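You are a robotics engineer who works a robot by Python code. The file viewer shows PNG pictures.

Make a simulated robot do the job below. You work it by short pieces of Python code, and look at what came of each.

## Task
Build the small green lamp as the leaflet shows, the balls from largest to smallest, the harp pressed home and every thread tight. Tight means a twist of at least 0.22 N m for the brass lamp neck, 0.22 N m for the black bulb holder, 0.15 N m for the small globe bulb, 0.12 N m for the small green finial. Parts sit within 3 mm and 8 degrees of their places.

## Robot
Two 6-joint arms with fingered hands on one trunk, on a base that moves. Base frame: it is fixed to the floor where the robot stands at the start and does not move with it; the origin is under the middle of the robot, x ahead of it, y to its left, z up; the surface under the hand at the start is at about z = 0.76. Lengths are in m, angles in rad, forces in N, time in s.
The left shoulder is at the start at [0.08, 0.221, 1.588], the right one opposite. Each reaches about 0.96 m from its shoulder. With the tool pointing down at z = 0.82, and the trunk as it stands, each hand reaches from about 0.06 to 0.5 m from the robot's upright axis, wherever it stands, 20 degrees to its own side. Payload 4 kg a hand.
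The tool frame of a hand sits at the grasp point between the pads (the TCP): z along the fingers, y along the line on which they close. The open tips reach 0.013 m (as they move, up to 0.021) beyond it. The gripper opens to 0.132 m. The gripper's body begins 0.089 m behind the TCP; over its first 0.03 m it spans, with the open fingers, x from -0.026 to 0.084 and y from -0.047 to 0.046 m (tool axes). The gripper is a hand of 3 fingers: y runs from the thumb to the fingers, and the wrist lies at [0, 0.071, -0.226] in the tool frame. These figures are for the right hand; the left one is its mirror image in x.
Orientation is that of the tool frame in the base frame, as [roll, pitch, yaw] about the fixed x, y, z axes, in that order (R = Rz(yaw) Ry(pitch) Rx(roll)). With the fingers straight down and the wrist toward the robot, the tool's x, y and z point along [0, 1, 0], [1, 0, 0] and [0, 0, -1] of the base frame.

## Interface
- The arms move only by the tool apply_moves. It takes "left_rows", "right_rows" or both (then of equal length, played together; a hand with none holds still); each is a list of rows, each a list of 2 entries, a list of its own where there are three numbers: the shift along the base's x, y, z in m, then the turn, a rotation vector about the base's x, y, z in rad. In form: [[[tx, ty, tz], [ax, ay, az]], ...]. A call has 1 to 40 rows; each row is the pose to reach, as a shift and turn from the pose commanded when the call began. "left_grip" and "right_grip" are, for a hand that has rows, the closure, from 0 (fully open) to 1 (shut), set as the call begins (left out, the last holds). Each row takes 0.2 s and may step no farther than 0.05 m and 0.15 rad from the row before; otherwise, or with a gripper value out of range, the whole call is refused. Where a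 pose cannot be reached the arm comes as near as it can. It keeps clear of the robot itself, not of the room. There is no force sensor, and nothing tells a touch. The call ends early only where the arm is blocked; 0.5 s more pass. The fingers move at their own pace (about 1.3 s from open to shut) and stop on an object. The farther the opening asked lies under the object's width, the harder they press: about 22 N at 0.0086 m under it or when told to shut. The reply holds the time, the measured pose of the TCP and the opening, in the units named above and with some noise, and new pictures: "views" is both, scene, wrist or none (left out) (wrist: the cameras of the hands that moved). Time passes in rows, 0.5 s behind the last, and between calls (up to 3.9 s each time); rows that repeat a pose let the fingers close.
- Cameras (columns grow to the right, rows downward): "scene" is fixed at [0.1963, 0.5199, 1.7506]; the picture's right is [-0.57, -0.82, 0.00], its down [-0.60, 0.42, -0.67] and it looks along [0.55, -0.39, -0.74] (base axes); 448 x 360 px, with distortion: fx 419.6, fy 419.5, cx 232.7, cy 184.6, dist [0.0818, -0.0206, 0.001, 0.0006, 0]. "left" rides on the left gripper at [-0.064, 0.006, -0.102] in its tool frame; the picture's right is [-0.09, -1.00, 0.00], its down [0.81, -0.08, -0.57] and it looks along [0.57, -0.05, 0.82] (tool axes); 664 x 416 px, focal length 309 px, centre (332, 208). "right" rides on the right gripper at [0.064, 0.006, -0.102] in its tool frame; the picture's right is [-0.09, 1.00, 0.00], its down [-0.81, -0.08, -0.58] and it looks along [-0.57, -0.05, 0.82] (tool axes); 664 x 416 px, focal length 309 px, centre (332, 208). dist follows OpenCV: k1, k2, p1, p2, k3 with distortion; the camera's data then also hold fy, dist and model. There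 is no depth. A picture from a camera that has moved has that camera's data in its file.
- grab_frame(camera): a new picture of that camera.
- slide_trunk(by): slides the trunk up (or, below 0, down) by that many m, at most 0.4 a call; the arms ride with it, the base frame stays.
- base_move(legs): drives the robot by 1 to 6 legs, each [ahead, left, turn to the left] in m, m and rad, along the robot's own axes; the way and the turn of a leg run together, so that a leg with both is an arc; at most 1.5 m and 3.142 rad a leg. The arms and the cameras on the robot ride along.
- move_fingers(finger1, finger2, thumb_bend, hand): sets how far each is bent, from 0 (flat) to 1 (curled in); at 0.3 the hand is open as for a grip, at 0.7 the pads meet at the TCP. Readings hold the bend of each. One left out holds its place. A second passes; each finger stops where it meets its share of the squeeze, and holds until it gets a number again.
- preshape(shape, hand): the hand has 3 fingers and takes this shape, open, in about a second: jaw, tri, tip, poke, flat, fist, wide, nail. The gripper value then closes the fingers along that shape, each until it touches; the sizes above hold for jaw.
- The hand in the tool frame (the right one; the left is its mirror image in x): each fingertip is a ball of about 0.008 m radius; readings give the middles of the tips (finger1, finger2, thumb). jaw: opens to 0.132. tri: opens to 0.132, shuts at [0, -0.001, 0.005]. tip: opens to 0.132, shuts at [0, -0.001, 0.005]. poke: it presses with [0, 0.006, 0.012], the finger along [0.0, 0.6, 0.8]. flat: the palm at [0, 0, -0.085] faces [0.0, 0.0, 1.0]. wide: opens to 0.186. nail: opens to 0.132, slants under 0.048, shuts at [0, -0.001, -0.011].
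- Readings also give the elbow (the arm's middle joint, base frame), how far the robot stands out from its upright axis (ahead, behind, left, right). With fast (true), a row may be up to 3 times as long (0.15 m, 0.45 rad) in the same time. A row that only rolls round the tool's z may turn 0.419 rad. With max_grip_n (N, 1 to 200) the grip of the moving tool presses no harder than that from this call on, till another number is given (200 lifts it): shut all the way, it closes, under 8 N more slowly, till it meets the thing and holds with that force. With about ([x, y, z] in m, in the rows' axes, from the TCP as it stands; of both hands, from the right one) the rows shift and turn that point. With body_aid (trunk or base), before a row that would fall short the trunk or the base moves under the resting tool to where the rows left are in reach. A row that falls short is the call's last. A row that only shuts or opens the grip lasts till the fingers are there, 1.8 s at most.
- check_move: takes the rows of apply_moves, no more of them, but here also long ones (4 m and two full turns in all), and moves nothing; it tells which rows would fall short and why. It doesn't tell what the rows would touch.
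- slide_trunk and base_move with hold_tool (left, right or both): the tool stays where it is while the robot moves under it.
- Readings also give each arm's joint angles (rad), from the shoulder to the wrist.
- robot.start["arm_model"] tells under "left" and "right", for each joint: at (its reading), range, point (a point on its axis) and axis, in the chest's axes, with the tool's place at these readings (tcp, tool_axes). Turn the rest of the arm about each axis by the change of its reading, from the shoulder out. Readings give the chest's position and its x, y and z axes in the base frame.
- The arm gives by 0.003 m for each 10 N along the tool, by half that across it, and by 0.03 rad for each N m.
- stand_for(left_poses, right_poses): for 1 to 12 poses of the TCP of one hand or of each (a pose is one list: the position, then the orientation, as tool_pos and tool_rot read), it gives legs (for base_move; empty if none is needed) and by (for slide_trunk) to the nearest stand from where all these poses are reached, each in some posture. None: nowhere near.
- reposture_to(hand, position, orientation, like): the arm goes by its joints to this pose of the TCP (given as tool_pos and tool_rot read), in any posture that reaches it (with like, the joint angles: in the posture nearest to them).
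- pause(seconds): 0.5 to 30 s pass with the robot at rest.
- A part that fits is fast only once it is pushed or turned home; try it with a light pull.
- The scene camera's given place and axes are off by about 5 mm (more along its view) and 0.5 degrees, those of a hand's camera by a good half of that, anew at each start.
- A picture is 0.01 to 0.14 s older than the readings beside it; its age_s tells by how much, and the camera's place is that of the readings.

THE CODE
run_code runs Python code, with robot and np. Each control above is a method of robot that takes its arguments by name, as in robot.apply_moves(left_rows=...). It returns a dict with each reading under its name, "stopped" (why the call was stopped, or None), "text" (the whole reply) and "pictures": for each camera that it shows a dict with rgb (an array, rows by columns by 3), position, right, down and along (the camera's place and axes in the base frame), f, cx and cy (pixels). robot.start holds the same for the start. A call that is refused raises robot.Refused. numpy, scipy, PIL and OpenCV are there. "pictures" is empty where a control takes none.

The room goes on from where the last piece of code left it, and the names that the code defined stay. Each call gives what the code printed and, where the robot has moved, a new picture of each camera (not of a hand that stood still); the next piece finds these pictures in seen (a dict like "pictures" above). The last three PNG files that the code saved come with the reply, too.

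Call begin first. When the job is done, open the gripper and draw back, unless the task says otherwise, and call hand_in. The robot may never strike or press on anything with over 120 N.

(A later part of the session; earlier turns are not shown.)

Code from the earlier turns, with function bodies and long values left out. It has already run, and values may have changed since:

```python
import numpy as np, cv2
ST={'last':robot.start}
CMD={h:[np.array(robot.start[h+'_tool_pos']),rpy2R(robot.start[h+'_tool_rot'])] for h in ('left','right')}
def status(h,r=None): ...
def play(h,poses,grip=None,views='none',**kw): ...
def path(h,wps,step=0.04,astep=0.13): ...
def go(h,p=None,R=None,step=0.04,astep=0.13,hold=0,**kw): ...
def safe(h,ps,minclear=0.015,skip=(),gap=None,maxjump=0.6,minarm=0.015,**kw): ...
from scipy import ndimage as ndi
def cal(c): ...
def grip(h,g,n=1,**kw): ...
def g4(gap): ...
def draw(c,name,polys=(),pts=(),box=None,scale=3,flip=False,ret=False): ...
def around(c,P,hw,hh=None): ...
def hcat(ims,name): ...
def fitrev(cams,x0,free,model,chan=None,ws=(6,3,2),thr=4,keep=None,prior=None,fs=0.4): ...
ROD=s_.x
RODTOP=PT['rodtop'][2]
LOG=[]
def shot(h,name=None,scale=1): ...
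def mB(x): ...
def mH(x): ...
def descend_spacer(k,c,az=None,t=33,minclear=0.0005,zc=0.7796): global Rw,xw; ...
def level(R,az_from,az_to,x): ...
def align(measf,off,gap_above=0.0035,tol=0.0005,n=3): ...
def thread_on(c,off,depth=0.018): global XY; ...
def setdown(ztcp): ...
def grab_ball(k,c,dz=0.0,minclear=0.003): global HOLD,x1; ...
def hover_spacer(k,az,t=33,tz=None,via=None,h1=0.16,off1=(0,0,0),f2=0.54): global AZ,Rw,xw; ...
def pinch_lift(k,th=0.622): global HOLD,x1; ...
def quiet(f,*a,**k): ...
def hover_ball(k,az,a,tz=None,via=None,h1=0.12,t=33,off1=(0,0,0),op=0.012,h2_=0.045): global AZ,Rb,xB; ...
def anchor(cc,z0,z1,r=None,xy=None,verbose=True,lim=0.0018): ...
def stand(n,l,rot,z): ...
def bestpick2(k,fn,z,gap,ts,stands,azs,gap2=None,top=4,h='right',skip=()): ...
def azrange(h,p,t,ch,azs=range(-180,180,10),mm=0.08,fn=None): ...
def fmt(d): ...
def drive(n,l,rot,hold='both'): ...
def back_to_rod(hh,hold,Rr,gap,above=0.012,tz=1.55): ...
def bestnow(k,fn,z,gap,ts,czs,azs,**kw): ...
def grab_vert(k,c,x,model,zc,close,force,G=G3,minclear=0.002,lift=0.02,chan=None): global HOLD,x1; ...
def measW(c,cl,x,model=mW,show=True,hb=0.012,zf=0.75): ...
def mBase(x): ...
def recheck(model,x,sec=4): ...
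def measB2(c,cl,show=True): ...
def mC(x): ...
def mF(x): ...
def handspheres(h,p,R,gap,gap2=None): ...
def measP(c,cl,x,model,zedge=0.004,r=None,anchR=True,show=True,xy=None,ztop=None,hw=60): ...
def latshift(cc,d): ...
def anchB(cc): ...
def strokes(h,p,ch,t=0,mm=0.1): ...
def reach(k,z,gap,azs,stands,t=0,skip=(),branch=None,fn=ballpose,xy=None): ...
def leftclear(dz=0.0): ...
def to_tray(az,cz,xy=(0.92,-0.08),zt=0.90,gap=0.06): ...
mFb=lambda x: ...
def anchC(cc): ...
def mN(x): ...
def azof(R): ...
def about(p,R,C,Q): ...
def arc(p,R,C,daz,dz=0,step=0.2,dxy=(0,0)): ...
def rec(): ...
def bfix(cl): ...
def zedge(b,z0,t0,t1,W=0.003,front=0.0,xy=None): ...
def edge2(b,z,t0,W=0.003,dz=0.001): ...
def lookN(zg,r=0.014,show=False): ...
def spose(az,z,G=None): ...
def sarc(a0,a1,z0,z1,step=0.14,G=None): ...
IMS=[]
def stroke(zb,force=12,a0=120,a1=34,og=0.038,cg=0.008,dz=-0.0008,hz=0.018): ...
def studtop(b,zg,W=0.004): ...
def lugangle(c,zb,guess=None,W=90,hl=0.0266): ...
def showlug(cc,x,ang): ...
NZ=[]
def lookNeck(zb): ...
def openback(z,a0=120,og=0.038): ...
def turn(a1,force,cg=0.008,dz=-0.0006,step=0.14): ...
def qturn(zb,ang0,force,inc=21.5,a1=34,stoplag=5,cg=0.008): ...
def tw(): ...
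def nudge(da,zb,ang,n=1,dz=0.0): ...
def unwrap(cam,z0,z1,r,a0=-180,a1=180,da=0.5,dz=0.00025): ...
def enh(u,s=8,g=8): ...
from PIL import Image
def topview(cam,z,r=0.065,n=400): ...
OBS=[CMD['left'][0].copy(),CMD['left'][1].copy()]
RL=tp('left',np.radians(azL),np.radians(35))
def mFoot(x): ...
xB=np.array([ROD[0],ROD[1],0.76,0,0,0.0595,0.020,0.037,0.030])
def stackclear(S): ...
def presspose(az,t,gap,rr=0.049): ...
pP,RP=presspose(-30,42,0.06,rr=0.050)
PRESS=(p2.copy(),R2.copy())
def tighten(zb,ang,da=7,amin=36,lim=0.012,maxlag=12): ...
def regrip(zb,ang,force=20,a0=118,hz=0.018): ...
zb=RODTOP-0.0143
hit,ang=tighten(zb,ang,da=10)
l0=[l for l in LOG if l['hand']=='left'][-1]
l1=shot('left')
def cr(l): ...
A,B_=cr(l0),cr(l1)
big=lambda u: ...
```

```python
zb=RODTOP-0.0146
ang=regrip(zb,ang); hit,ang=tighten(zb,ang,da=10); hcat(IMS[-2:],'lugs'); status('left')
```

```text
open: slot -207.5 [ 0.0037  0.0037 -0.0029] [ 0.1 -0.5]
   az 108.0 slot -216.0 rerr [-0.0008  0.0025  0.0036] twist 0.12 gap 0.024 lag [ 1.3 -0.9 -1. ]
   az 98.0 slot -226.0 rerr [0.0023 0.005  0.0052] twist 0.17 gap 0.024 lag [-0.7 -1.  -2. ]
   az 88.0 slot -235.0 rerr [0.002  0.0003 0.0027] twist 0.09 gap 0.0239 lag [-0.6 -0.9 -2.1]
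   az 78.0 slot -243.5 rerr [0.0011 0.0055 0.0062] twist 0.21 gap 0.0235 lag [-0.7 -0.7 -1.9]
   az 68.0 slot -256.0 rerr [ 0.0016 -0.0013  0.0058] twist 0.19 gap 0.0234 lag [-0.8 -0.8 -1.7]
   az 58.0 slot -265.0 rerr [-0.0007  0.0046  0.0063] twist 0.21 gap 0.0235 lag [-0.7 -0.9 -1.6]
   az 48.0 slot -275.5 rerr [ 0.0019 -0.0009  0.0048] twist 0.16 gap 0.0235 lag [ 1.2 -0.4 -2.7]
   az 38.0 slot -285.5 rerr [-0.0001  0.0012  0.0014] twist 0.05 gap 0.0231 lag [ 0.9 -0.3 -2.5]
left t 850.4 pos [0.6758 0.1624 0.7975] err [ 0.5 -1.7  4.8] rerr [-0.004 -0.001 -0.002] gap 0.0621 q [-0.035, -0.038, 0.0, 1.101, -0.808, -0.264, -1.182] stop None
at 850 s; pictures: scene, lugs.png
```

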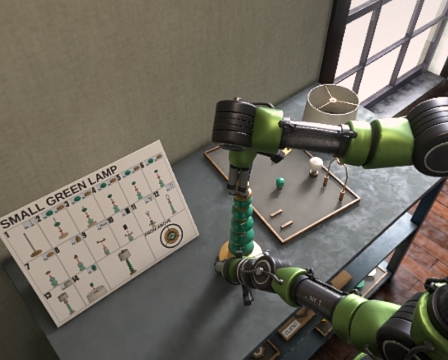

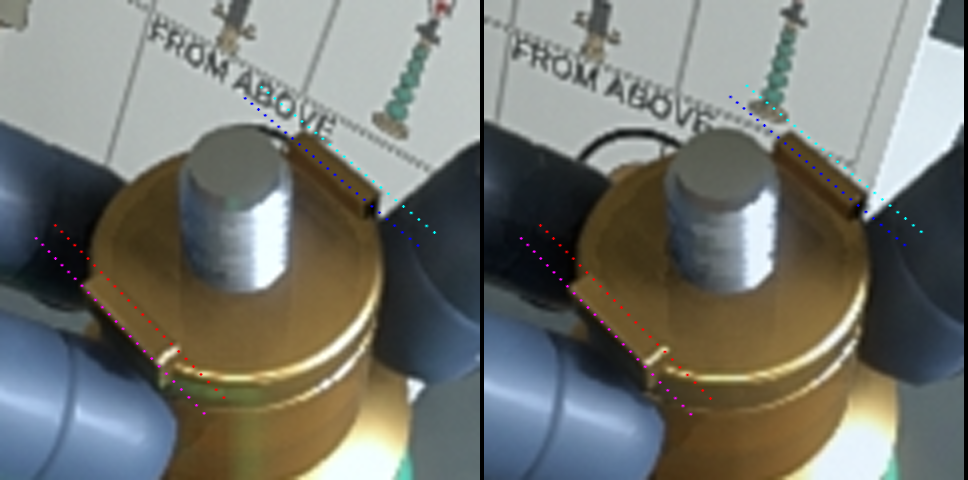

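```python
openback(zb+0.018,a0=118)
def left_up():
    p,R=CMD['left']; u=np.array([np.cos(np.radians(-30)),np.sin(np.radians(-30)),0])
    ps=path('left',[(pP+[0,0,0.010]-u*0.006,RP,0.005),(pP+[0,0,0.025]-u*0.03,RP,0.02),(np.array([ROD[0],ROD[1],0.92])-u*0.105,RL,0.03),(OBS[0],OBS[1],0.035)])
    quiet(safe,'left',ps,gap=0.06,minclear=0.002,skip=('lbase','stack','stack3','stack4','rod','cap')); go('left',hold=1)
def left_down():
    u=np.array([np.cos(np.radians(-30)),np.sin(np.radians(-30)),0])
    ps=path('left',[(np.array([ROD[0],ROD[1],0.92])-u*0.105,RL,0.035),(pP+[0,0,0.025]-u*0.03,PRESS[1],0.025),(PRESS[0]+[0,0,0.014]-u*0.004,PRESS[1],0.01),(PRESS[0]+[0,0,0.006],PRESS[1],0.004),(PRESS[0],PRESS[1],0.002)])
    quiet(safe,'left',ps,gap=0.06,minclear=0.002,skip=('lbase','stack','stack3','stack4','rod','cap')); go('left',hold=1); status('left')
left_up(); status('left')
cl=shot('left'); b=cal(cl); b=anchor(b,1.036,1.039,r=0.0202)
for nm,bb in [('before',NZ[-1][2]),('first',NZ[0][2]),('now',b)]:
    st=studtop(bb,RODTOP+0.025,W=0.004); cb=zedge(bb,1.0308,-0.016,-0.010,W=0.002,front=0.02); ct=zedge(bb,1.039,-0.016,-0.010,W=0.002,front=0.02); sp=zedge(bb,0.984,-0.012,-0.005,W=0.004,front=0.017)
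    print(nm,'stud top %.2f cap bottom %.2f cap wall top %.2f spacer %.2f'%tuple((np.array([st,cb,ct,sp])-RODTOP)*1000),'stud-cap %.2f'%((st-cb)*1000))
hcat([draw(bb,None,box=around(bb,np.array([ROD[0],ROD[1],1.045]),60),scale=7,flip=True,ret=True) for bb in (NZ[-1][2],b)],'l')
```

```text
left t 859.0 pos [0.6194 0.2185 1.0651] err [-1.  -0.8  1.2] rerr [ 0.002 -0.004  0.003] gap 0.0635 q [0.394, -0.312, 0.0, 2.07, 0.639, -0.815, -2.834] stop None
  anchor left shift 2.30 width 40.60
before stud top 24.90 cap bottom -28.80 cap wall top -19.70 spacer -72.30 stud-cap 53.70
first stud top 27.10 cap bottom -28.70 cap wall top -19.50 spacer -72.40 stud-cap 55.80
now stud top 21.50 cap bottom -28.30 cap wall top -18.90 spacer -71.50 stud-cap 49.80
at 859 s; pictures: scene, right, left, l.png
```

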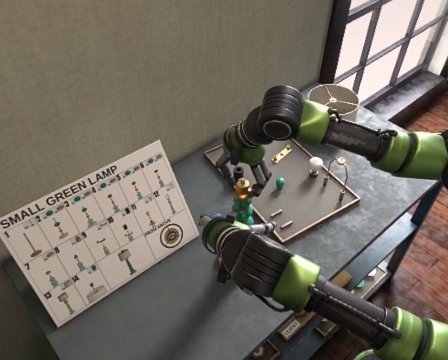

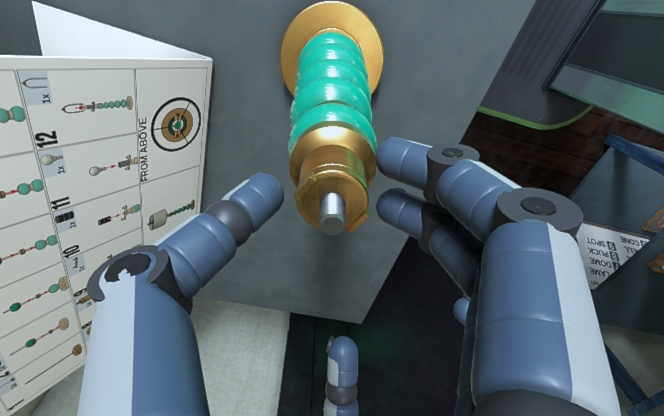

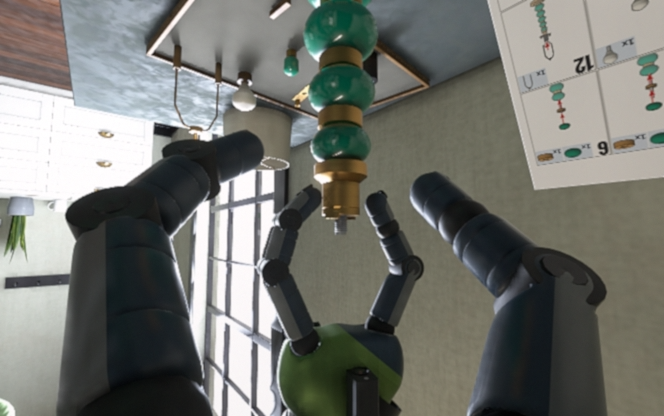

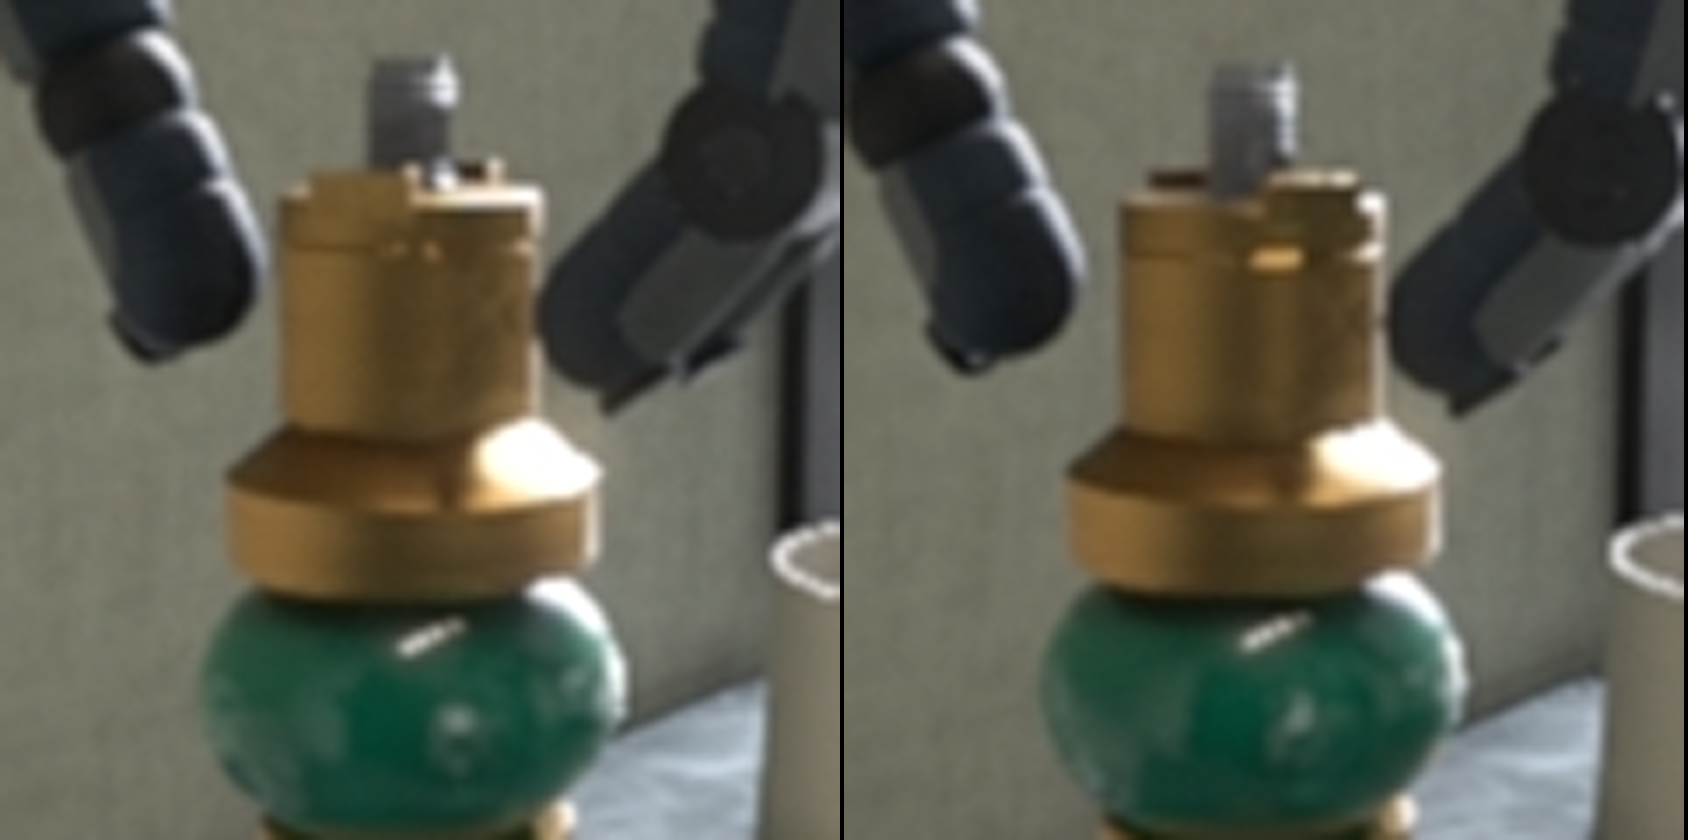

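```python
zb=RODTOP-0.0150
left_down()
cl=shot('left'); b=cal(cl); xB2,e,_=fitrev([b],xB,[0,1],mFoot,None,ws=(5,3,2)); print(xB2[:2]-ROD[:2],e)
c=shot('right'); ang,x,cc=lugangle(c,zb,guess=ang,W=12); print('open: slot',ang,np.round((x[:2]-ROD[:2])*1000,1))
grip('right',g4(0.008),n=1,max_grip_n=20)
hit,ang=tighten(zb,ang,da=7,lim=0.013); hcat(IMS[-2:],'lugs'); status('left')
```

```text
left t 864.0 pos [0.675  0.163  0.7976] err [-0.3 -1.1  4.9] rerr [-0.006  0.    -0.003] gap 0.0636 q [-0.031, -0.037, 0.0, 1.1, -0.801, -0.26, -1.192] stop None
[ 0.0006 -0.0019] 0.7512148644599677
open: slot -285.5 [0.3 0.2]
   az 111.0 slot -288.5 rerr [-0.0006  0.0015  0.0043] twist 0.14 gap 0.0236 lag [ 0.6 -0.9 -0.4]
   az 104.0 slot -296.5 rerr [0.0011 0.004  0.0065] twist 0.22 gap 0.0235 lag [ 0.7 -1.1 -0.5]
   az 97.0 slot -305.5 rerr [0.0023 0.0059 0.0006] twist 0.02 gap 0.0235 lag [ 0.2 -0.2 -1.8]
   az 90.0 slot -312.0 rerr [0.004  0.0026 0.0028] twist 0.09 gap 0.0231 lag [ 0.1 -0.1 -1.7]
   az 83.0 slot -317.5 rerr [0.0023 0.0023 0.004 ] twist 0.13 gap 0.0231 lag [-0.  -0.3 -1.7]
   az 76.0 slot -324.5 rerr [0.0009 0.0035 0.0061] twist 0.20 gap 0.023 lag [ 0.2 -0.2 -1.8]
   az 69.0 slot -331.5 rerr [ 0.005   0.0019 -0.0017] twist -0.06 gap 0.023 lag [ 0.1 -0.2 -1.8]
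   az 62.0 slot -339.5 rerr [-0.0003 -0.0028  0.0045] twist 0.15 gap 0.023 lag [ 0.1 -0.2 -1.8]
   az 55.0 slot -348.5 rerr [-0.0003 -0.0005  0.0077] twist 0.26 gap 0.023 lag [ 0.8 -0.3 -0.5]
   az 48.0 slot -353.5 rerr [ 0.0018 -0.0024  0.0038] twist 0.13 gap 0.0233 lag [ 0.8 -0.2 -0.6]
   az 41.0 slot -360.0 rerr [-0.0011  0.0004  0.003 ] twist 0.10 gap 0.0233 lag [ 0.8 -0.2 -0.6]
left t 876.9 pos [0.6754 0.1629 0.7974] err [ 0.1 -1.2  4.7] rerr [-0.004 -0.001 -0.004] gap 0.0636 q [-0.031, -0.038, 0.0, 1.1, -0.803, -0.258, -1.192] stop None
at 877 s; pictures: scene, right, left, lugs.png
```

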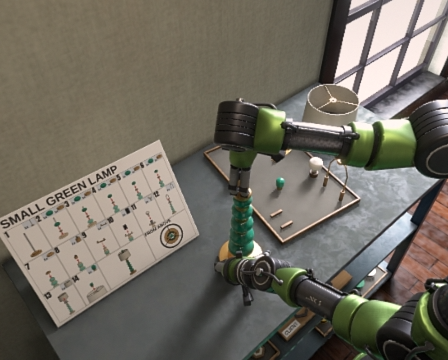

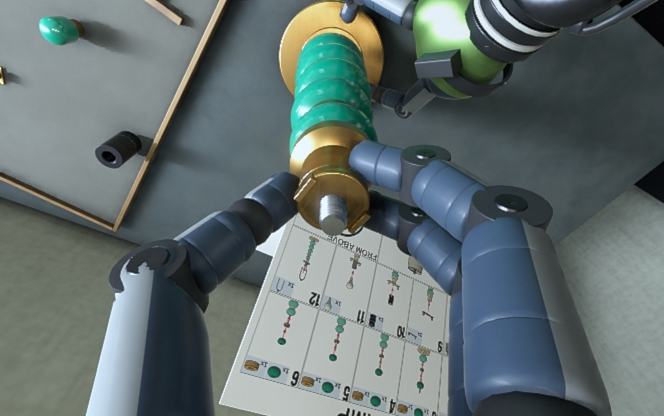

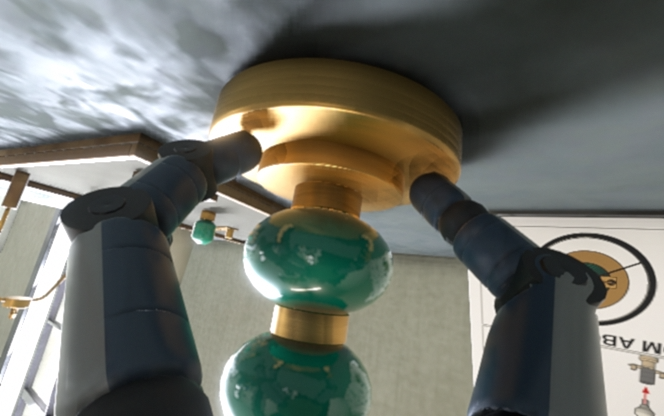

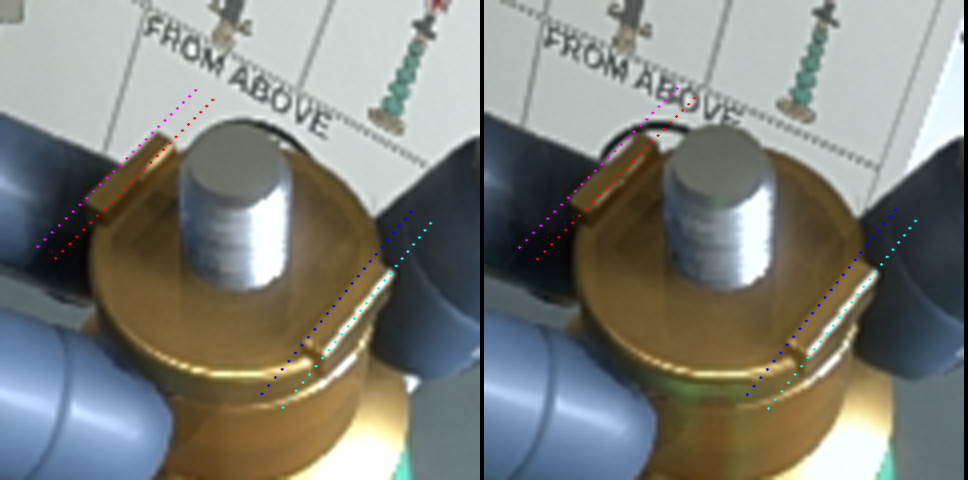

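```python
for k in range(3):
    zb-=0.00033
    ang=regrip(zb,ang); hit,ang=tighten(zb,ang,da=10,lim=0.012,maxlag=9)
    if hit: break
hcat(IMS[-2:],'lugs'); status('left'); print(zb-RODTOP)
```

```text
open: slot -360.0 [-0.0039  0.0009 -0.0039] [-0.1 -0.1]
   az 108.0 slot -372.0 rerr [ 0.0011 -0.0003  0.0056] twist 0.19 gap 0.0231 lag [ 0.4 -2.1 -0.2]
   az 98.0 slot -382.5 rerr [-0.0006  0.0045  0.0042] twist 0.14 gap 0.0226 lag [ 0.4 -2.1 -0.2]
   az 88.0 slot -390.0 rerr [0.0021 0.0025 0.0047] twist 0.16 gap 0.0226 lag [ 0.4 -2.  -0.2]
   az 78.0 slot -401.0 rerr [0.0031 0.0051 0.0012] twist 0.04 gap 0.0226 lag [ 0.3 -1.9 -0.2]
   az 68.0 slot -410.0 rerr [ 0.0035 -0.002   0.0038] twist 0.13 gap 0.0226 lag [ 0.2 -1.   0. ]
   az 58.0 slot -420.0 rerr [ 0.0029 -0.0011  0.0043] twist 0.14 gap 0.0226 lag [ 0.2 -1.  -0.1]
   az 48.0 slot -430.5 rerr [0.0031 0.002  0.0088] twist 0.29 gap 0.0226 lag [ 0.2 -1.  -0.1]
   az 38.0 slot -440.5 rerr [-0.005  -0.0027  0.0084] twist 0.28 gap 0.0226 lag [ 0.1 -0.9 -0.1]
open: slot -439.5 [-0.0015 -0.0015  0.0021] [-0.1 -1.2]
   az 108.0 slot -443.0 rerr [0.002  0.0034 0.0066] twist 0.22 gap 0.0237 lag [ 0.5 -1.8 -0.2]
   az 98.0 slot -453.5 rerr [ 0.0022 -0.0013  0.0082] twist 0.27 gap 0.0236 lag [ 0.5 -1.7 -0.2]
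   az 88.0 slot -463.5 rerr [0.005  0.0004 0.0067] twist 0.22 gap 0.0236 lag [ 0.4 -1.8 -0.2]
   az 78.0 slot -472.5 rerr [0.0013 0.0014 0.0062] twist 0.21 gap 0.0231 lag [-0.1 -1.6 -0.8]
   az 68.0 slot -479.0 rerr [ 0.0052 -0.0004  0.0098] twist 0.33 gap 0.0227 lag [-0.1 -2.  -0.8]
left t 902.9 pos [0.6758 0.1637 0.7972] err [ 0.5 -0.4  4.5] rerr [-0.006  0.    -0.005] gap 0.0636 q [-0.031, -0.037, 0.0, 1.1, -0.801, -0.257, -1.194] stop None
-0.015659999999999785
at 903 s; pictures: scene, right, lugs.png
```

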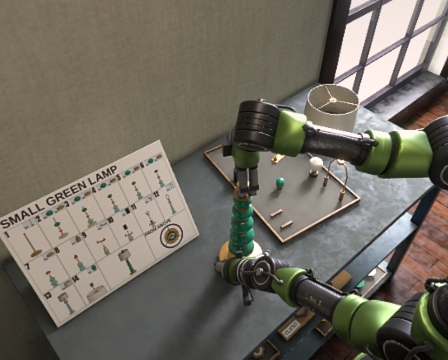

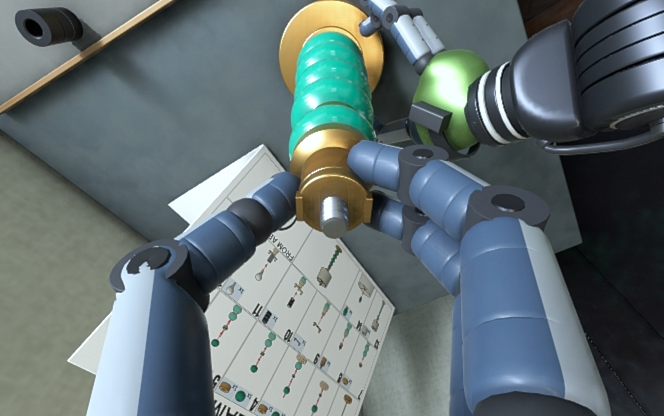

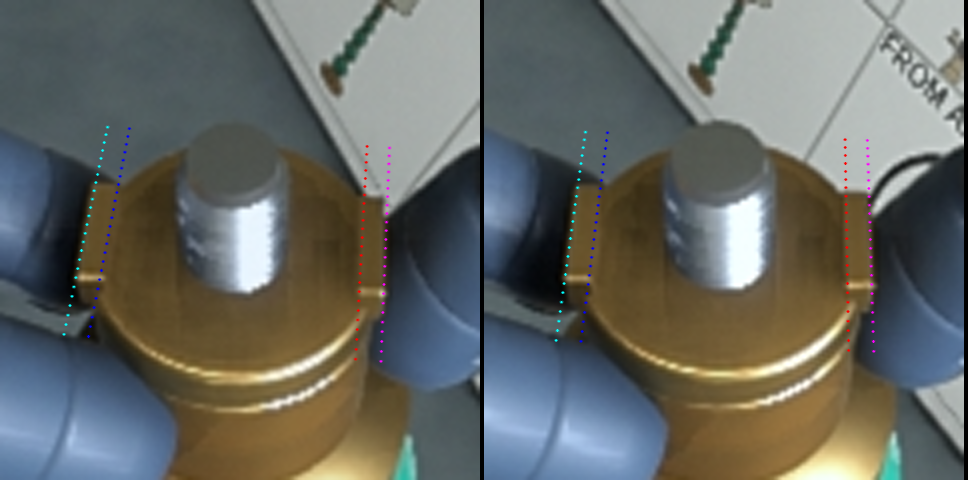

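```python
l0=shot('left')
for i in range(6):
    ang=nudge(5,zb,ang,1)
    if tw()[2]>0.018: break
hcat(IMS[-4:],'lugs'); status('left')
l1=shot('left'); A,B_=cr(l0),cr(l1); Image.fromarray(np.hstack([big(enh(A,4,14)),big(enh(B_,4,14))])).save('enh.png')
```

```text
az 63.0 slot -484.0 rerr [0.0052 0.0014 0.006 ] twist 0.20 gap 0.023 lag [-0.2 -2.5 -1.1]
   az 58.0 slot -487.0 rerr [ 0.0012 -0.      0.0073] twist 0.24 gap 0.0226 lag [-0.3 -2.4 -1. ]
   az 53.0 slot -488.5 rerr [0.0032 0.0009 0.0116] twist 0.39 gap 0.0226 lag [-0.4 -2.4 -1. ]
   az 48.0 slot -492.0 rerr [0.0002 0.0033 0.0138] twist 0.46 gap 0.0225 lag [-0.4 -2.3 -1.1]
   az 43.0 slot -496.5 rerr [0.0026 0.001  0.0081] twist 0.27 gap 0.0225 lag [-1.4 -1.9 -1.8]
   az 38.0 slot -502.0 rerr [-0.0006  0.0033  0.0124] twist 0.41 gap 0.0225 lag [-1.4 -1.9 -1.8]
left t 908.1 pos [0.6758 0.1637 0.7973] err [ 0.5 -0.4  4.6] rerr [-0.004 -0.002 -0.007] gap 0.0636 q [-0.031, -0.037, 0.0, 1.1, -0.801, -0.257, -1.194] stop None
at 908 s; pictures: scene, right, lugs.png, enh.png
```

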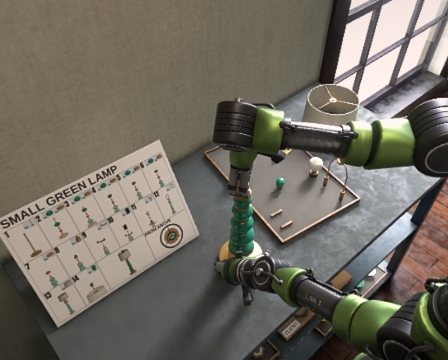

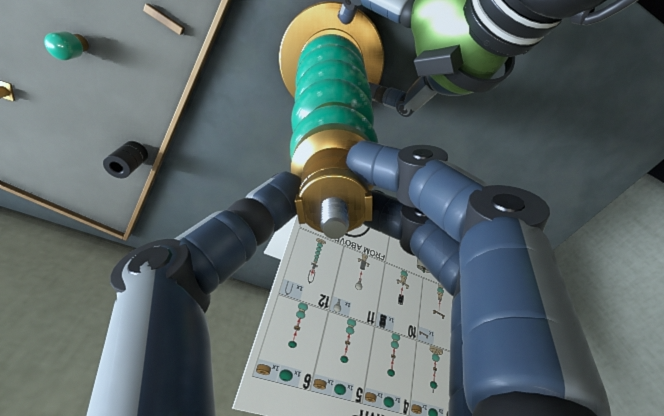

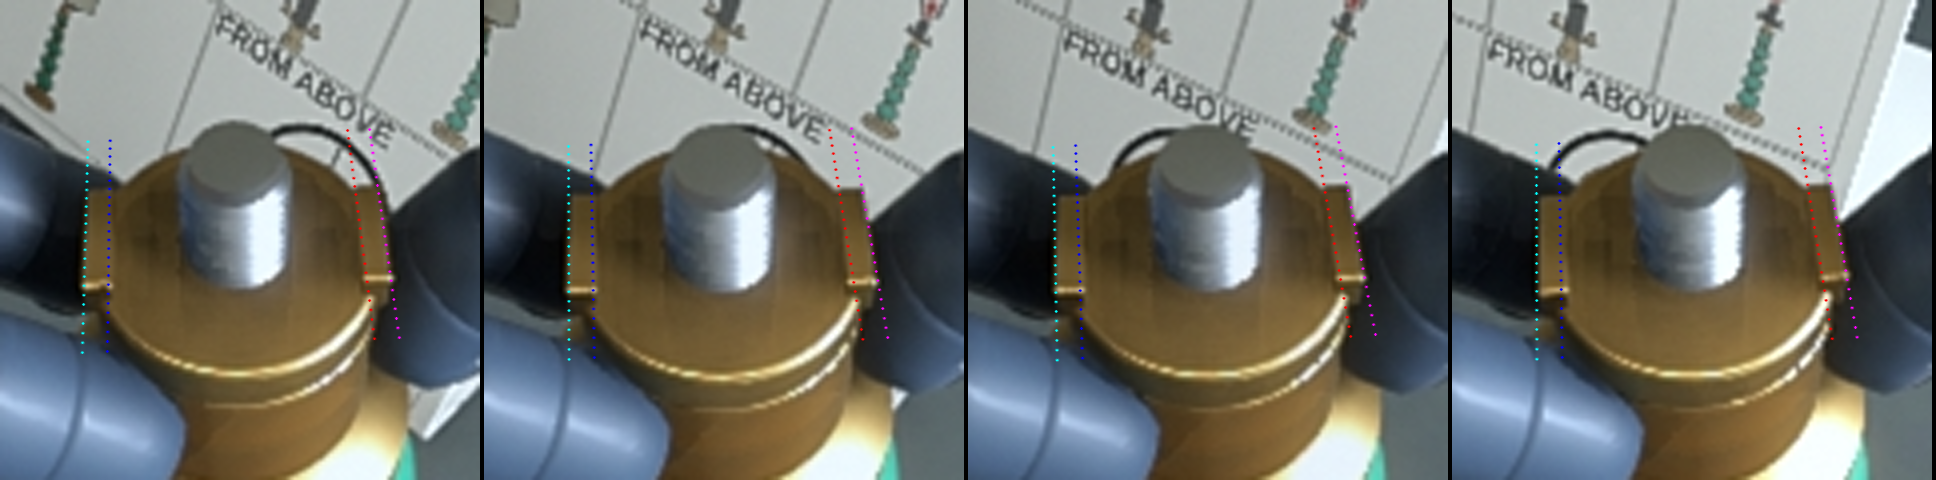

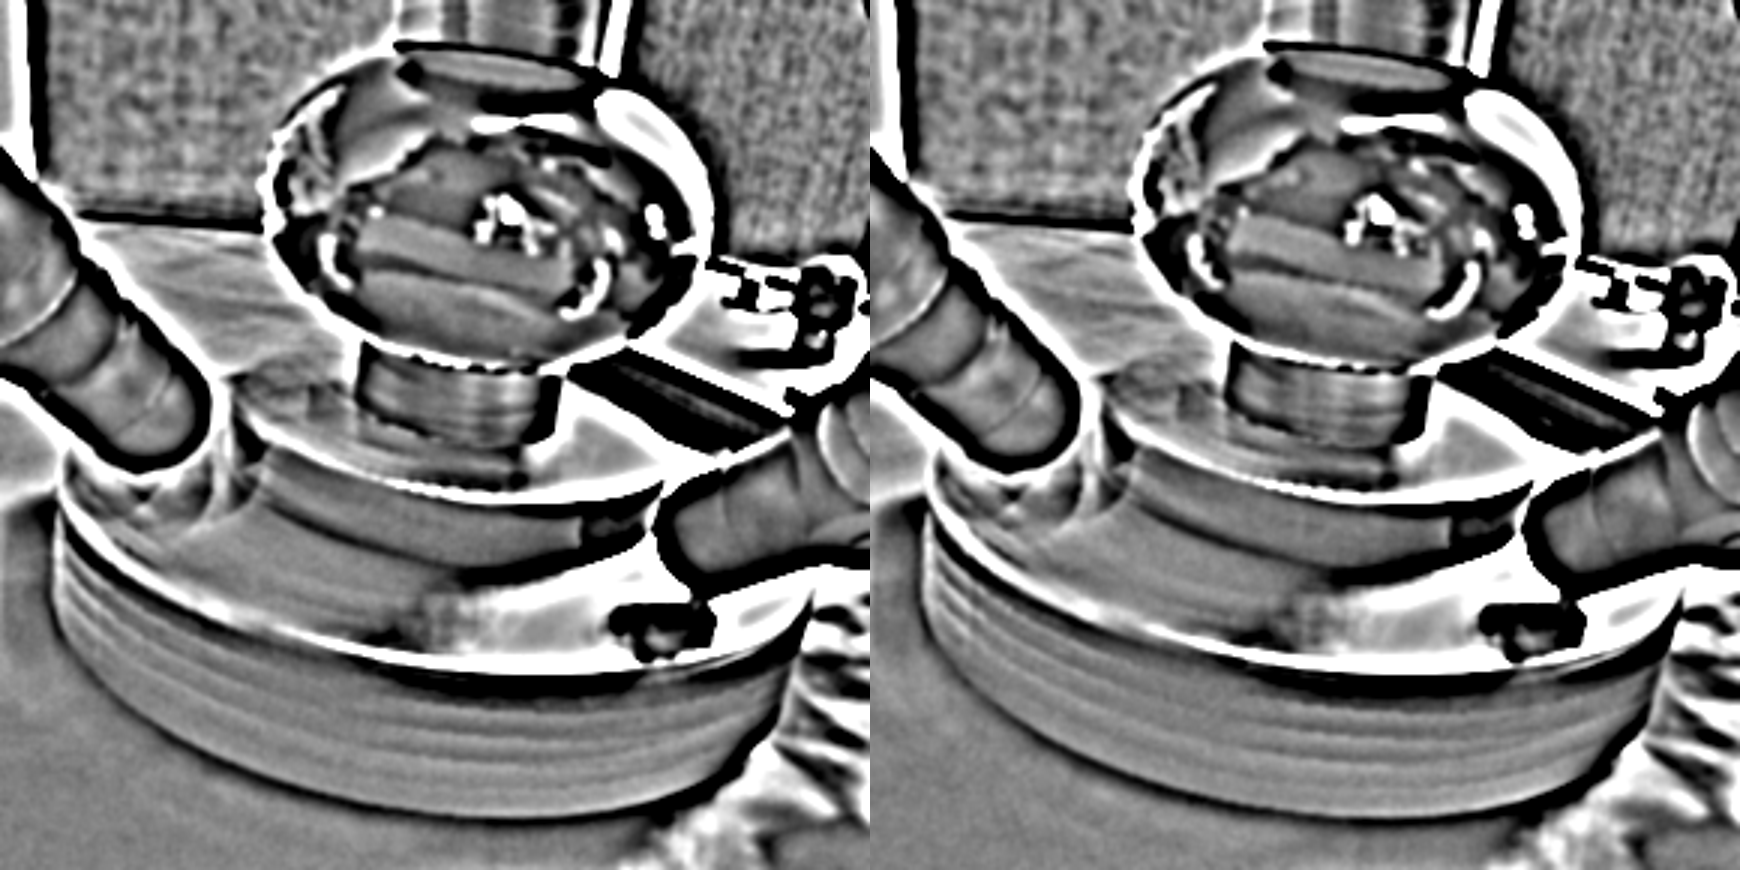

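```python
zb=RODTOP-0.0159
ang=regrip(zb,ang,force=24,a0=112); T=[]
for i in range(10):
    ang=nudge(5,zb,ang,1); T.append(tw()[2])
    if len(T)>=3 and np.mean(T[-3:])>0.0155: break
hcat(IMS[-4:],'lugs'); status('left'); print(np.round(T,4))
l1=shot('left'); A,B_=cr(l0),cr(l1); Image.fromarray(np.hstack([big(enh(A,4,14)),big(enh(B_,4,14))])).save('enh.png')
```

```text
open: slot -501.0 [ 0.0002 -0.0004  0.0038] [-0.2 -0.3]
   az 107.0 slot -501.0 rerr [0.0002 0.0028 0.0041] twist 0.14 gap 0.0188 lag [ 0.1 -0.4 -0.6]
   az 102.0 slot -501.5 rerr [0.0009 0.0008 0.0124] twist 0.41 gap 0.0187 lag [ 2.3 -0.9 -0.4]
   az 97.0 slot -504.5 rerr [-0.0001  0.0006  0.0096] twist 0.32 gap 0.0186 lag [ 0.6 -1.5 -1.3]
   az 92.0 slot -503.0 rerr [-0.001   0.0006  0.0079] twist 0.26 gap 0.0186 lag [ 0.4 -1.8 -1.5]
   az 87.0 slot -505.5 rerr [0.001  0.0005 0.0122] twist 0.41 gap 0.0186 lag [ 0.8 -2.  -1.4]
   az 82.0 slot -510.0 rerr [0.0015 0.0034 0.0094] twist 0.31 gap 0.0186 lag [ 0.5 -2.3 -1.3]
   az 77.0 slot -514.0 rerr [-0.001   0.0049  0.0147] twist 0.49 gap 0.0185 lag [ 0.4 -2.2 -1.4]
   az 72.0 slot -518.5 rerr [0.0017 0.0022 0.01  ] twist 0.33 gap 0.0185 lag [-0.5 -2.6  0.1]
   az 67.0 slot -520.5 rerr [0.0027 0.0039 0.0122] twist 0.41 gap 0.0179 lag [-0.6 -2.6  0.2]
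   az 62.0 slot -528.5 rerr [0.0043 0.0018 0.0085] twist 0.28 gap 0.0185 lag [-0.8 -2.3  0. ]
left t 922.3 pos [0.6764 0.1637 0.797 ] err [ 1.1 -0.4  4.3] rerr [-0.003 -0.001 -0.005] gap 0.0636 q [-0.031, -0.037, 0.0, 1.1, -0.801, -0.257, -1.196] stop None
[0.0041 0.0124 0.0096 0.0079 0.0122 0.0094 0.0147 0.01   0.0122 0.0085]
at 922 s; pictures: scene, right, lugs.png, enh.png
```

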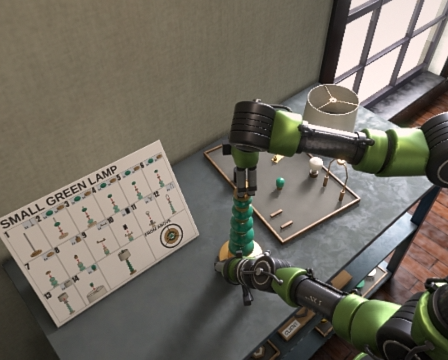

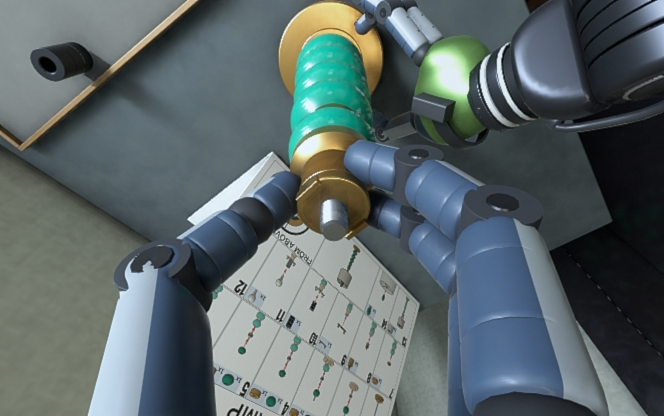

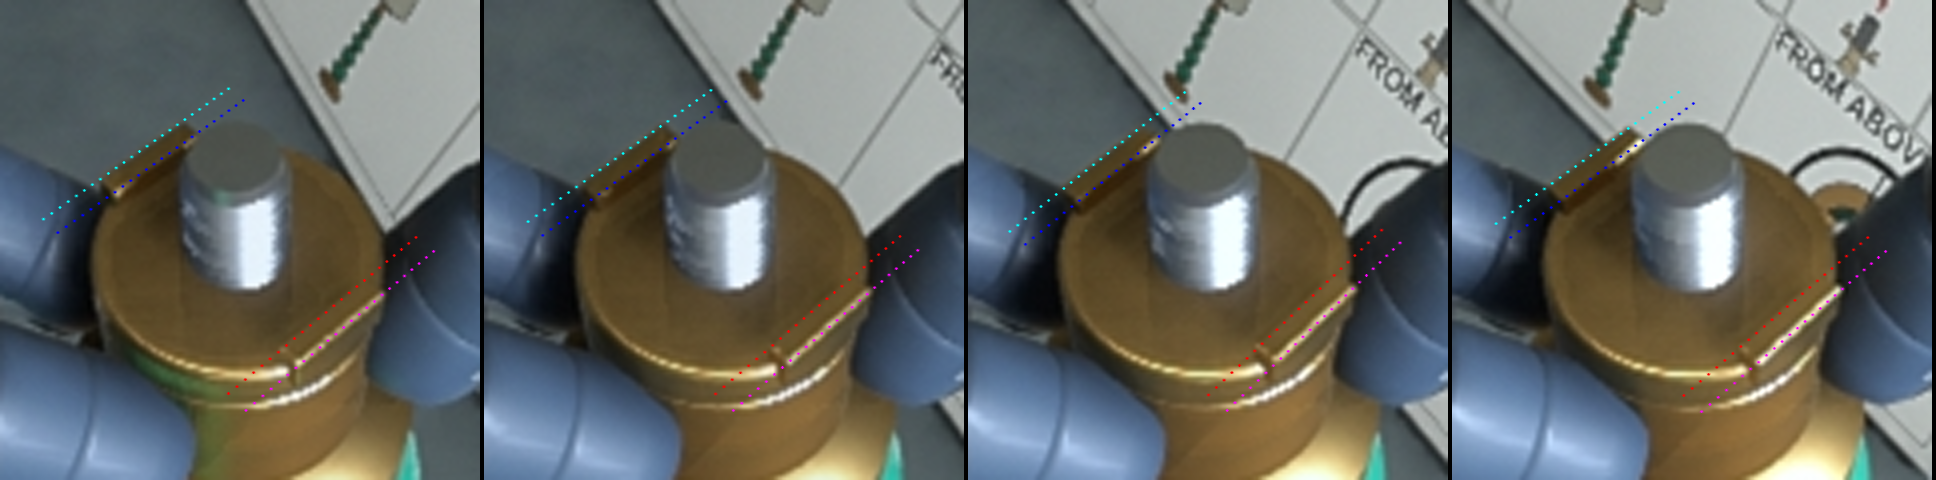

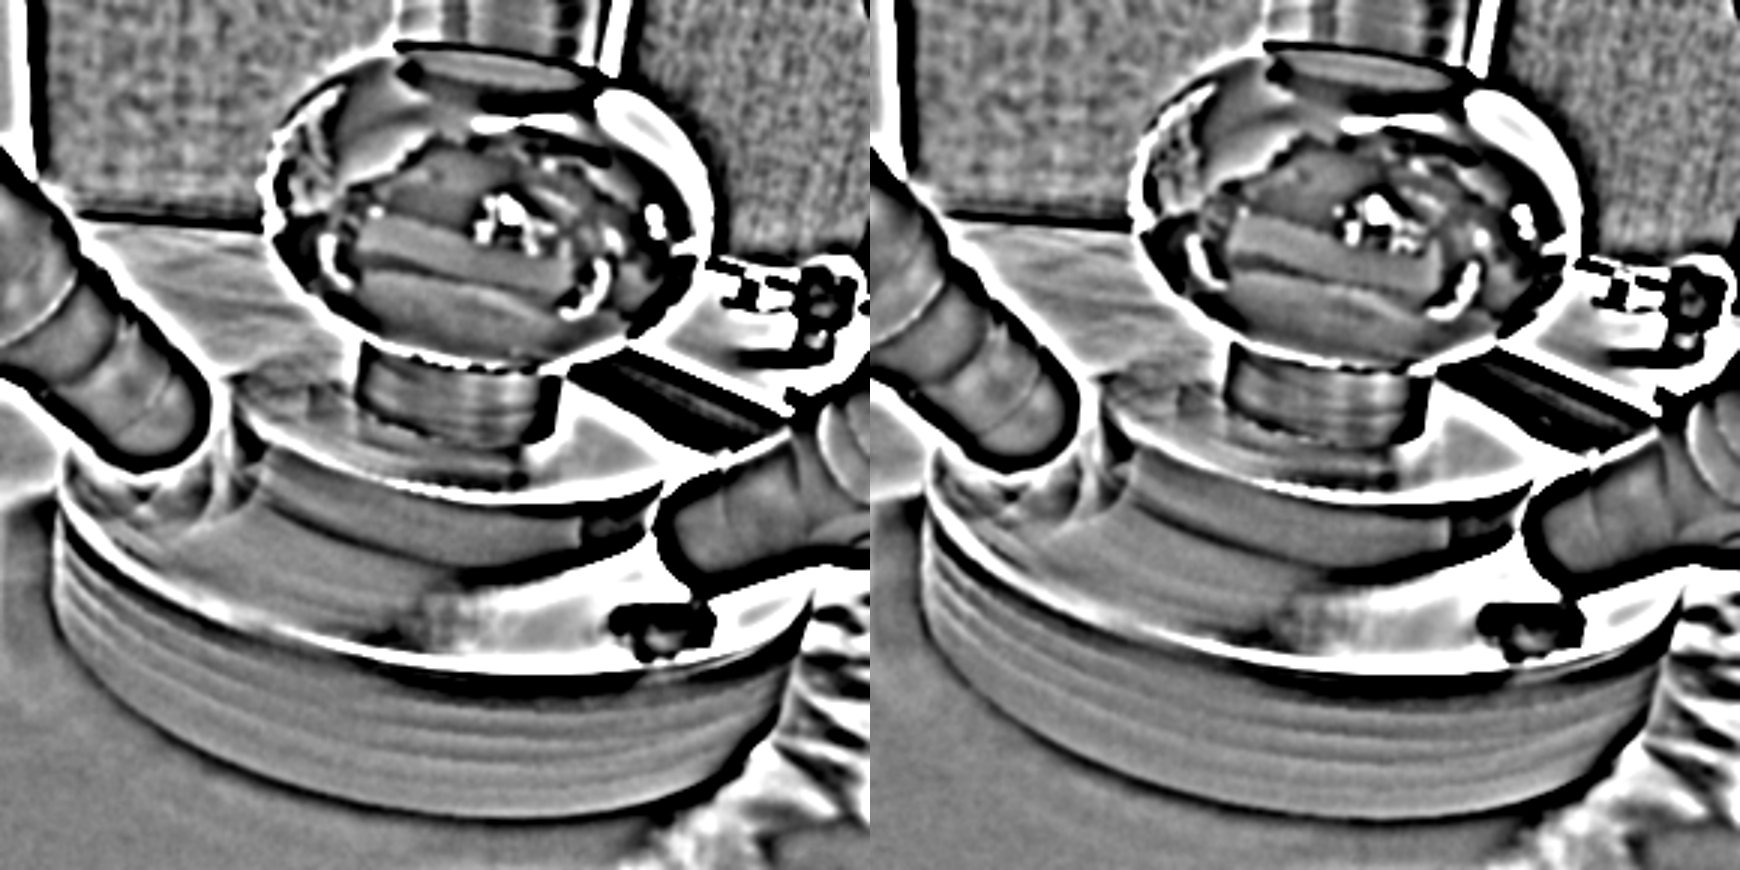

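```python
print(ST['last']['right_fingertips'],ST['last']['right_bend'])
openback(zb+0.018,a0=112); T0=[]
for i in range(13):
    a=azof(CMD['right'][1]); z=CMD['right'][0][2]; play('right',sarc(a,a-5,z,z,step=0.05)); T0.append(tw()[2])
print(np.round(T0,4),np.mean(T0),np.std(T0))
c=shot('right'); ang,x,cc=lugangle(c,zb,guess=ang,W=12); print(ang)
```

```text
[[0.0119, 0.0146, 0.0046], [-0.0119, 0.0182, 0.0058], [-0.0002, -0.0175, 0.0038]] [0.67, 0.64, 0.64]
[ 0.0031  0.0024 -0.0004  0.0019  0.0032  0.0004  0.0057  0.005  -0.0028  0.0005  0.0038  0.002   0.0033] 0.0021520679304343256 0.00219698021410922
-526.5
at 937 s; pictures: scene, right
```

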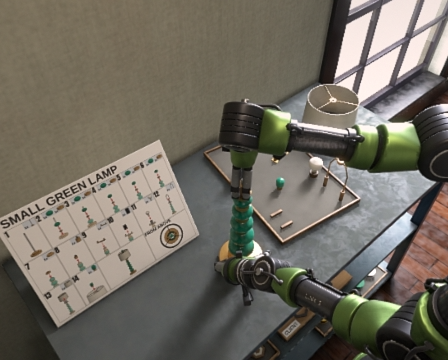

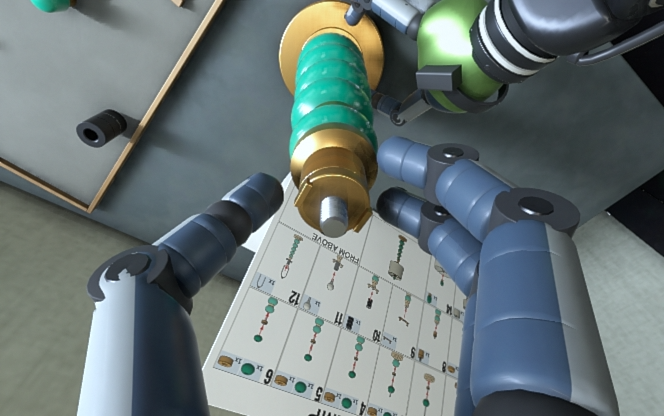

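```python
import cv2
Ls=[l for l in LOG if l['hand']=='left' and l['cmd'][0][2]<0.80]; l2=shot('left'); print(len(Ls))
def reg(A,B,box):
    a=A['rgb'].astype(np.float32).mean(2); b=B['rgb'].astype(np.float32).mean(2); m=np.zeros(a.shape,np.uint8); m[box[1]:box[3],box[0]:box[2]]=1
    W=np.eye(2,3,dtype=np.float32); _,W=cv2.findTransformECC(a,b,W,cv2.MOTION_AFFINE,(3,100,1e-6),m,3)
    b=cv2.warpAffine(b,W,a.shape[::-1],flags=cv2.INTER_CUBIC+cv2.WARP_INVERSE_MAP); d=b-a; d-=ndi.gaussian_filter(d,8); return ndi.gaussian_filter(d,0.7)
ims=[]
for A,B_ in [(l0,l2),(l1,l2),(Ls[1],l2)]:
    d=reg(A,B_,(215,55,465,200))[40:330,190:480][::-1,::-1]; ims.append(np.array(Image.fromarray(np.clip(128+25*d,0,255).astype(np.uint8)).resize((640,640),Image.BICUBIC)))
Image.fromarray(np.hstack(ims)).save('diff.png')
```

```text
7
at 937 s; pictures: diff.png
```

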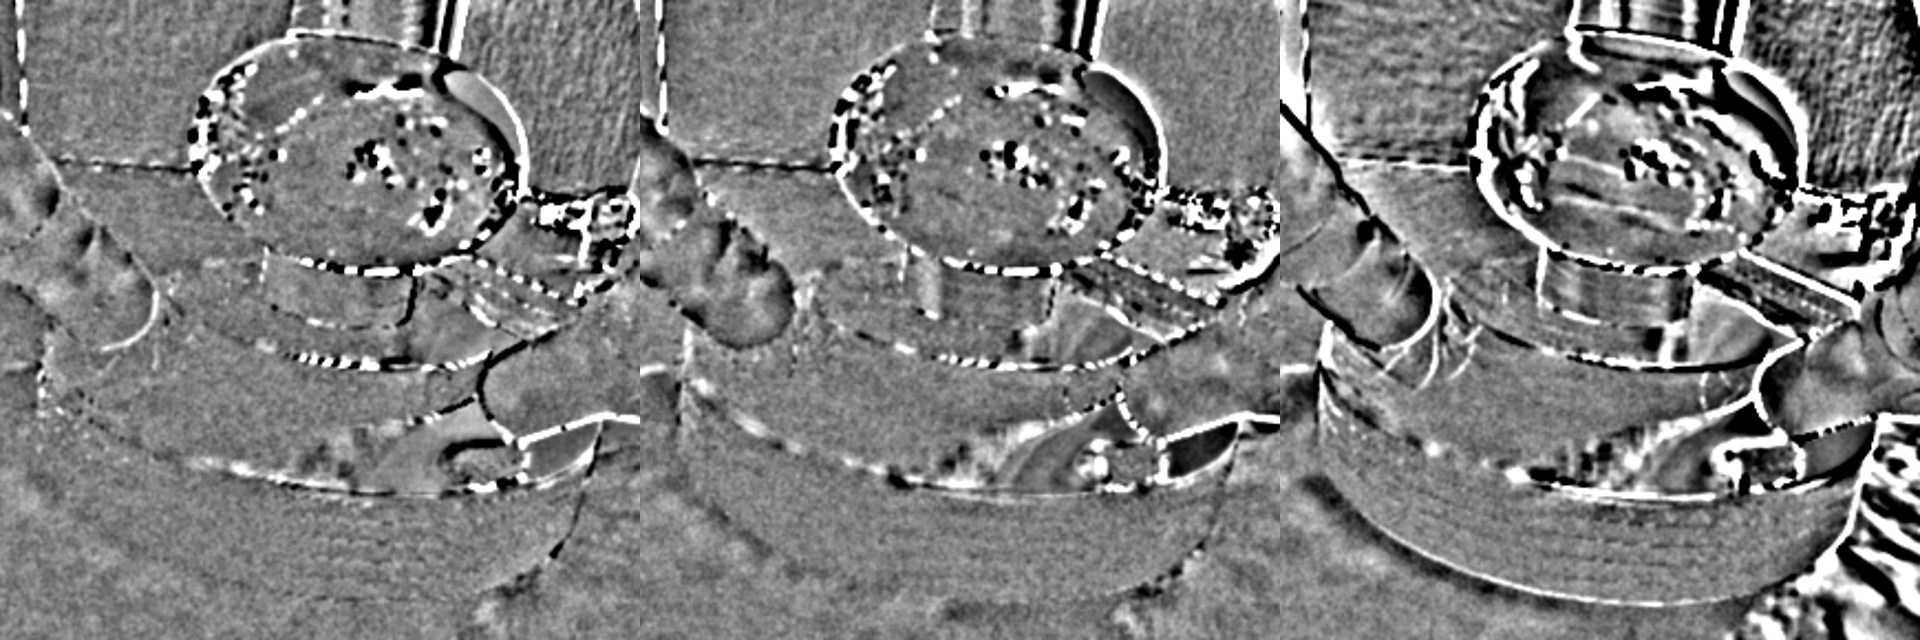

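```python
go('left',PRESS[0]+[0,0,-0.0015],step=0.002,hold=1); status('left')
ang=regrip(zb,ang,force=24,a0=118); T=[]; A=[]
for i in range(16):
    ang=nudge(5,zb,ang,1); T.append(tw()[2]); A.append(ang)
    if len(T)>=4 and np.mean(T[-4:])>0.0150: break
hcat(IMS[-4:],'lugs'); status('left'); print(np.round(T,4),ST['last']['right_fingertips'])
```

```text
left t 937.8 pos [0.6768 0.1641 0.7969] err [ 1.5 -0.   5.7] rerr [-0.005 -0.003 -0.005] gap 0.0636 q [-0.031, -0.033, 0.0, 1.093, -0.808, -0.255, -1.185] stop None
open: slot -527.0 [-0.0028 -0.0033  0.0011] [ 0.3 -1.7]
   az 113.0 slot -526.0 rerr [0.0007 0.0009 0.0034] twist 0.11 gap 0.0246 lag [ 1.2 -1.  -0.3]
   az 108.0 slot -530.0 rerr [0.002  0.0034 0.0016] twist 0.05 gap 0.0245 lag [ 1.1 -1.  -0.3]
   az 103.0 slot -530.0 rerr [0.0011 0.004  0.0099] twist 0.33 gap 0.024 lag [ 0.9 -1.3 -0.2]
   az 98.0 slot -532.0 rerr [0.0044 0.0043 0.0122] twist 0.41 gap 0.0237 lag [ 0.4 -1.1 -0.6]
   az 93.0 slot -534.0 rerr [0.0007 0.0046 0.0104] twist 0.35 gap 0.0236 lag [ 0.1 -1.4 -0.6]
   az 88.0 slot -538.0 rerr [0.0021 0.0025 0.0157] twist 0.52 gap 0.0238 lag [ 0.9 -3.6  0. ]
   az 83.0 slot -540.0 rerr [0.0013 0.0025 0.013 ] twist 0.43 gap 0.0238 lag [ 0.8 -3.8  0. ]
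   az 78.0 slot -546.5 rerr [0.0005 0.0025 0.0092] twist 0.31 gap 0.0223 lag [ 0.8 -3.7  0.3]
   az 73.0 slot -552.5 rerr [ 0.004  -0.0006  0.0125] twist 0.42 gap 0.0224 lag [ 0.5 -3.6  0.3]
   az 68.0 slot -557.5 rerr [ 0.0007 -0.0009  0.0128] twist 0.43 gap 0.0224 lag [ 0.4 -3.6  0.3]
   az 63.0 slot -561.0 rerr [ 0.0006 -0.001   0.013 ] twist 0.43 gap 0.0224 lag [ 0.3 -2.8 -1. ]
   az 58.0 slot -562.5 rerr [0.0003 0.0005 0.0163] twist 0.54 gap 0.0224 lag [ 0.1 -2.9 -0.9]
   az 53.0 slot -566.0 rerr [ 0.0013 -0.0017  0.0166] twist 0.55 gap 0.0223 lag [-0.4 -3.7 -1. ]
   az 48.0 slot -571.0 rerr [-0.0003 -0.0019  0.0168] twist 0.56 gap 0.0223 lag [-0.6 -3.5 -1. ]
left t 954.8 pos [0.6768 0.1637 0.7968] err [ 1.5 -0.4  5.6] rerr [-0.005 -0.001 -0.007] gap 0.0635 q [-0.03, -0.035, 0.0, 1.094, -0.808, -0.253, -1.187] stop None
[0.0034 0.0016 0.0099 0.0122 0.0104 0.0157 0.013  0.0092 0.0125 0.0128 0.013  0.0163 0.0166 0.0168] [[0.0127, 0.0134, 0.0042], [-0.0117, 0.0171, 0.0041], [0.0006, -0.0191, 0.0029]]
at 955 s; pictures: scene, right, lugs.png
```

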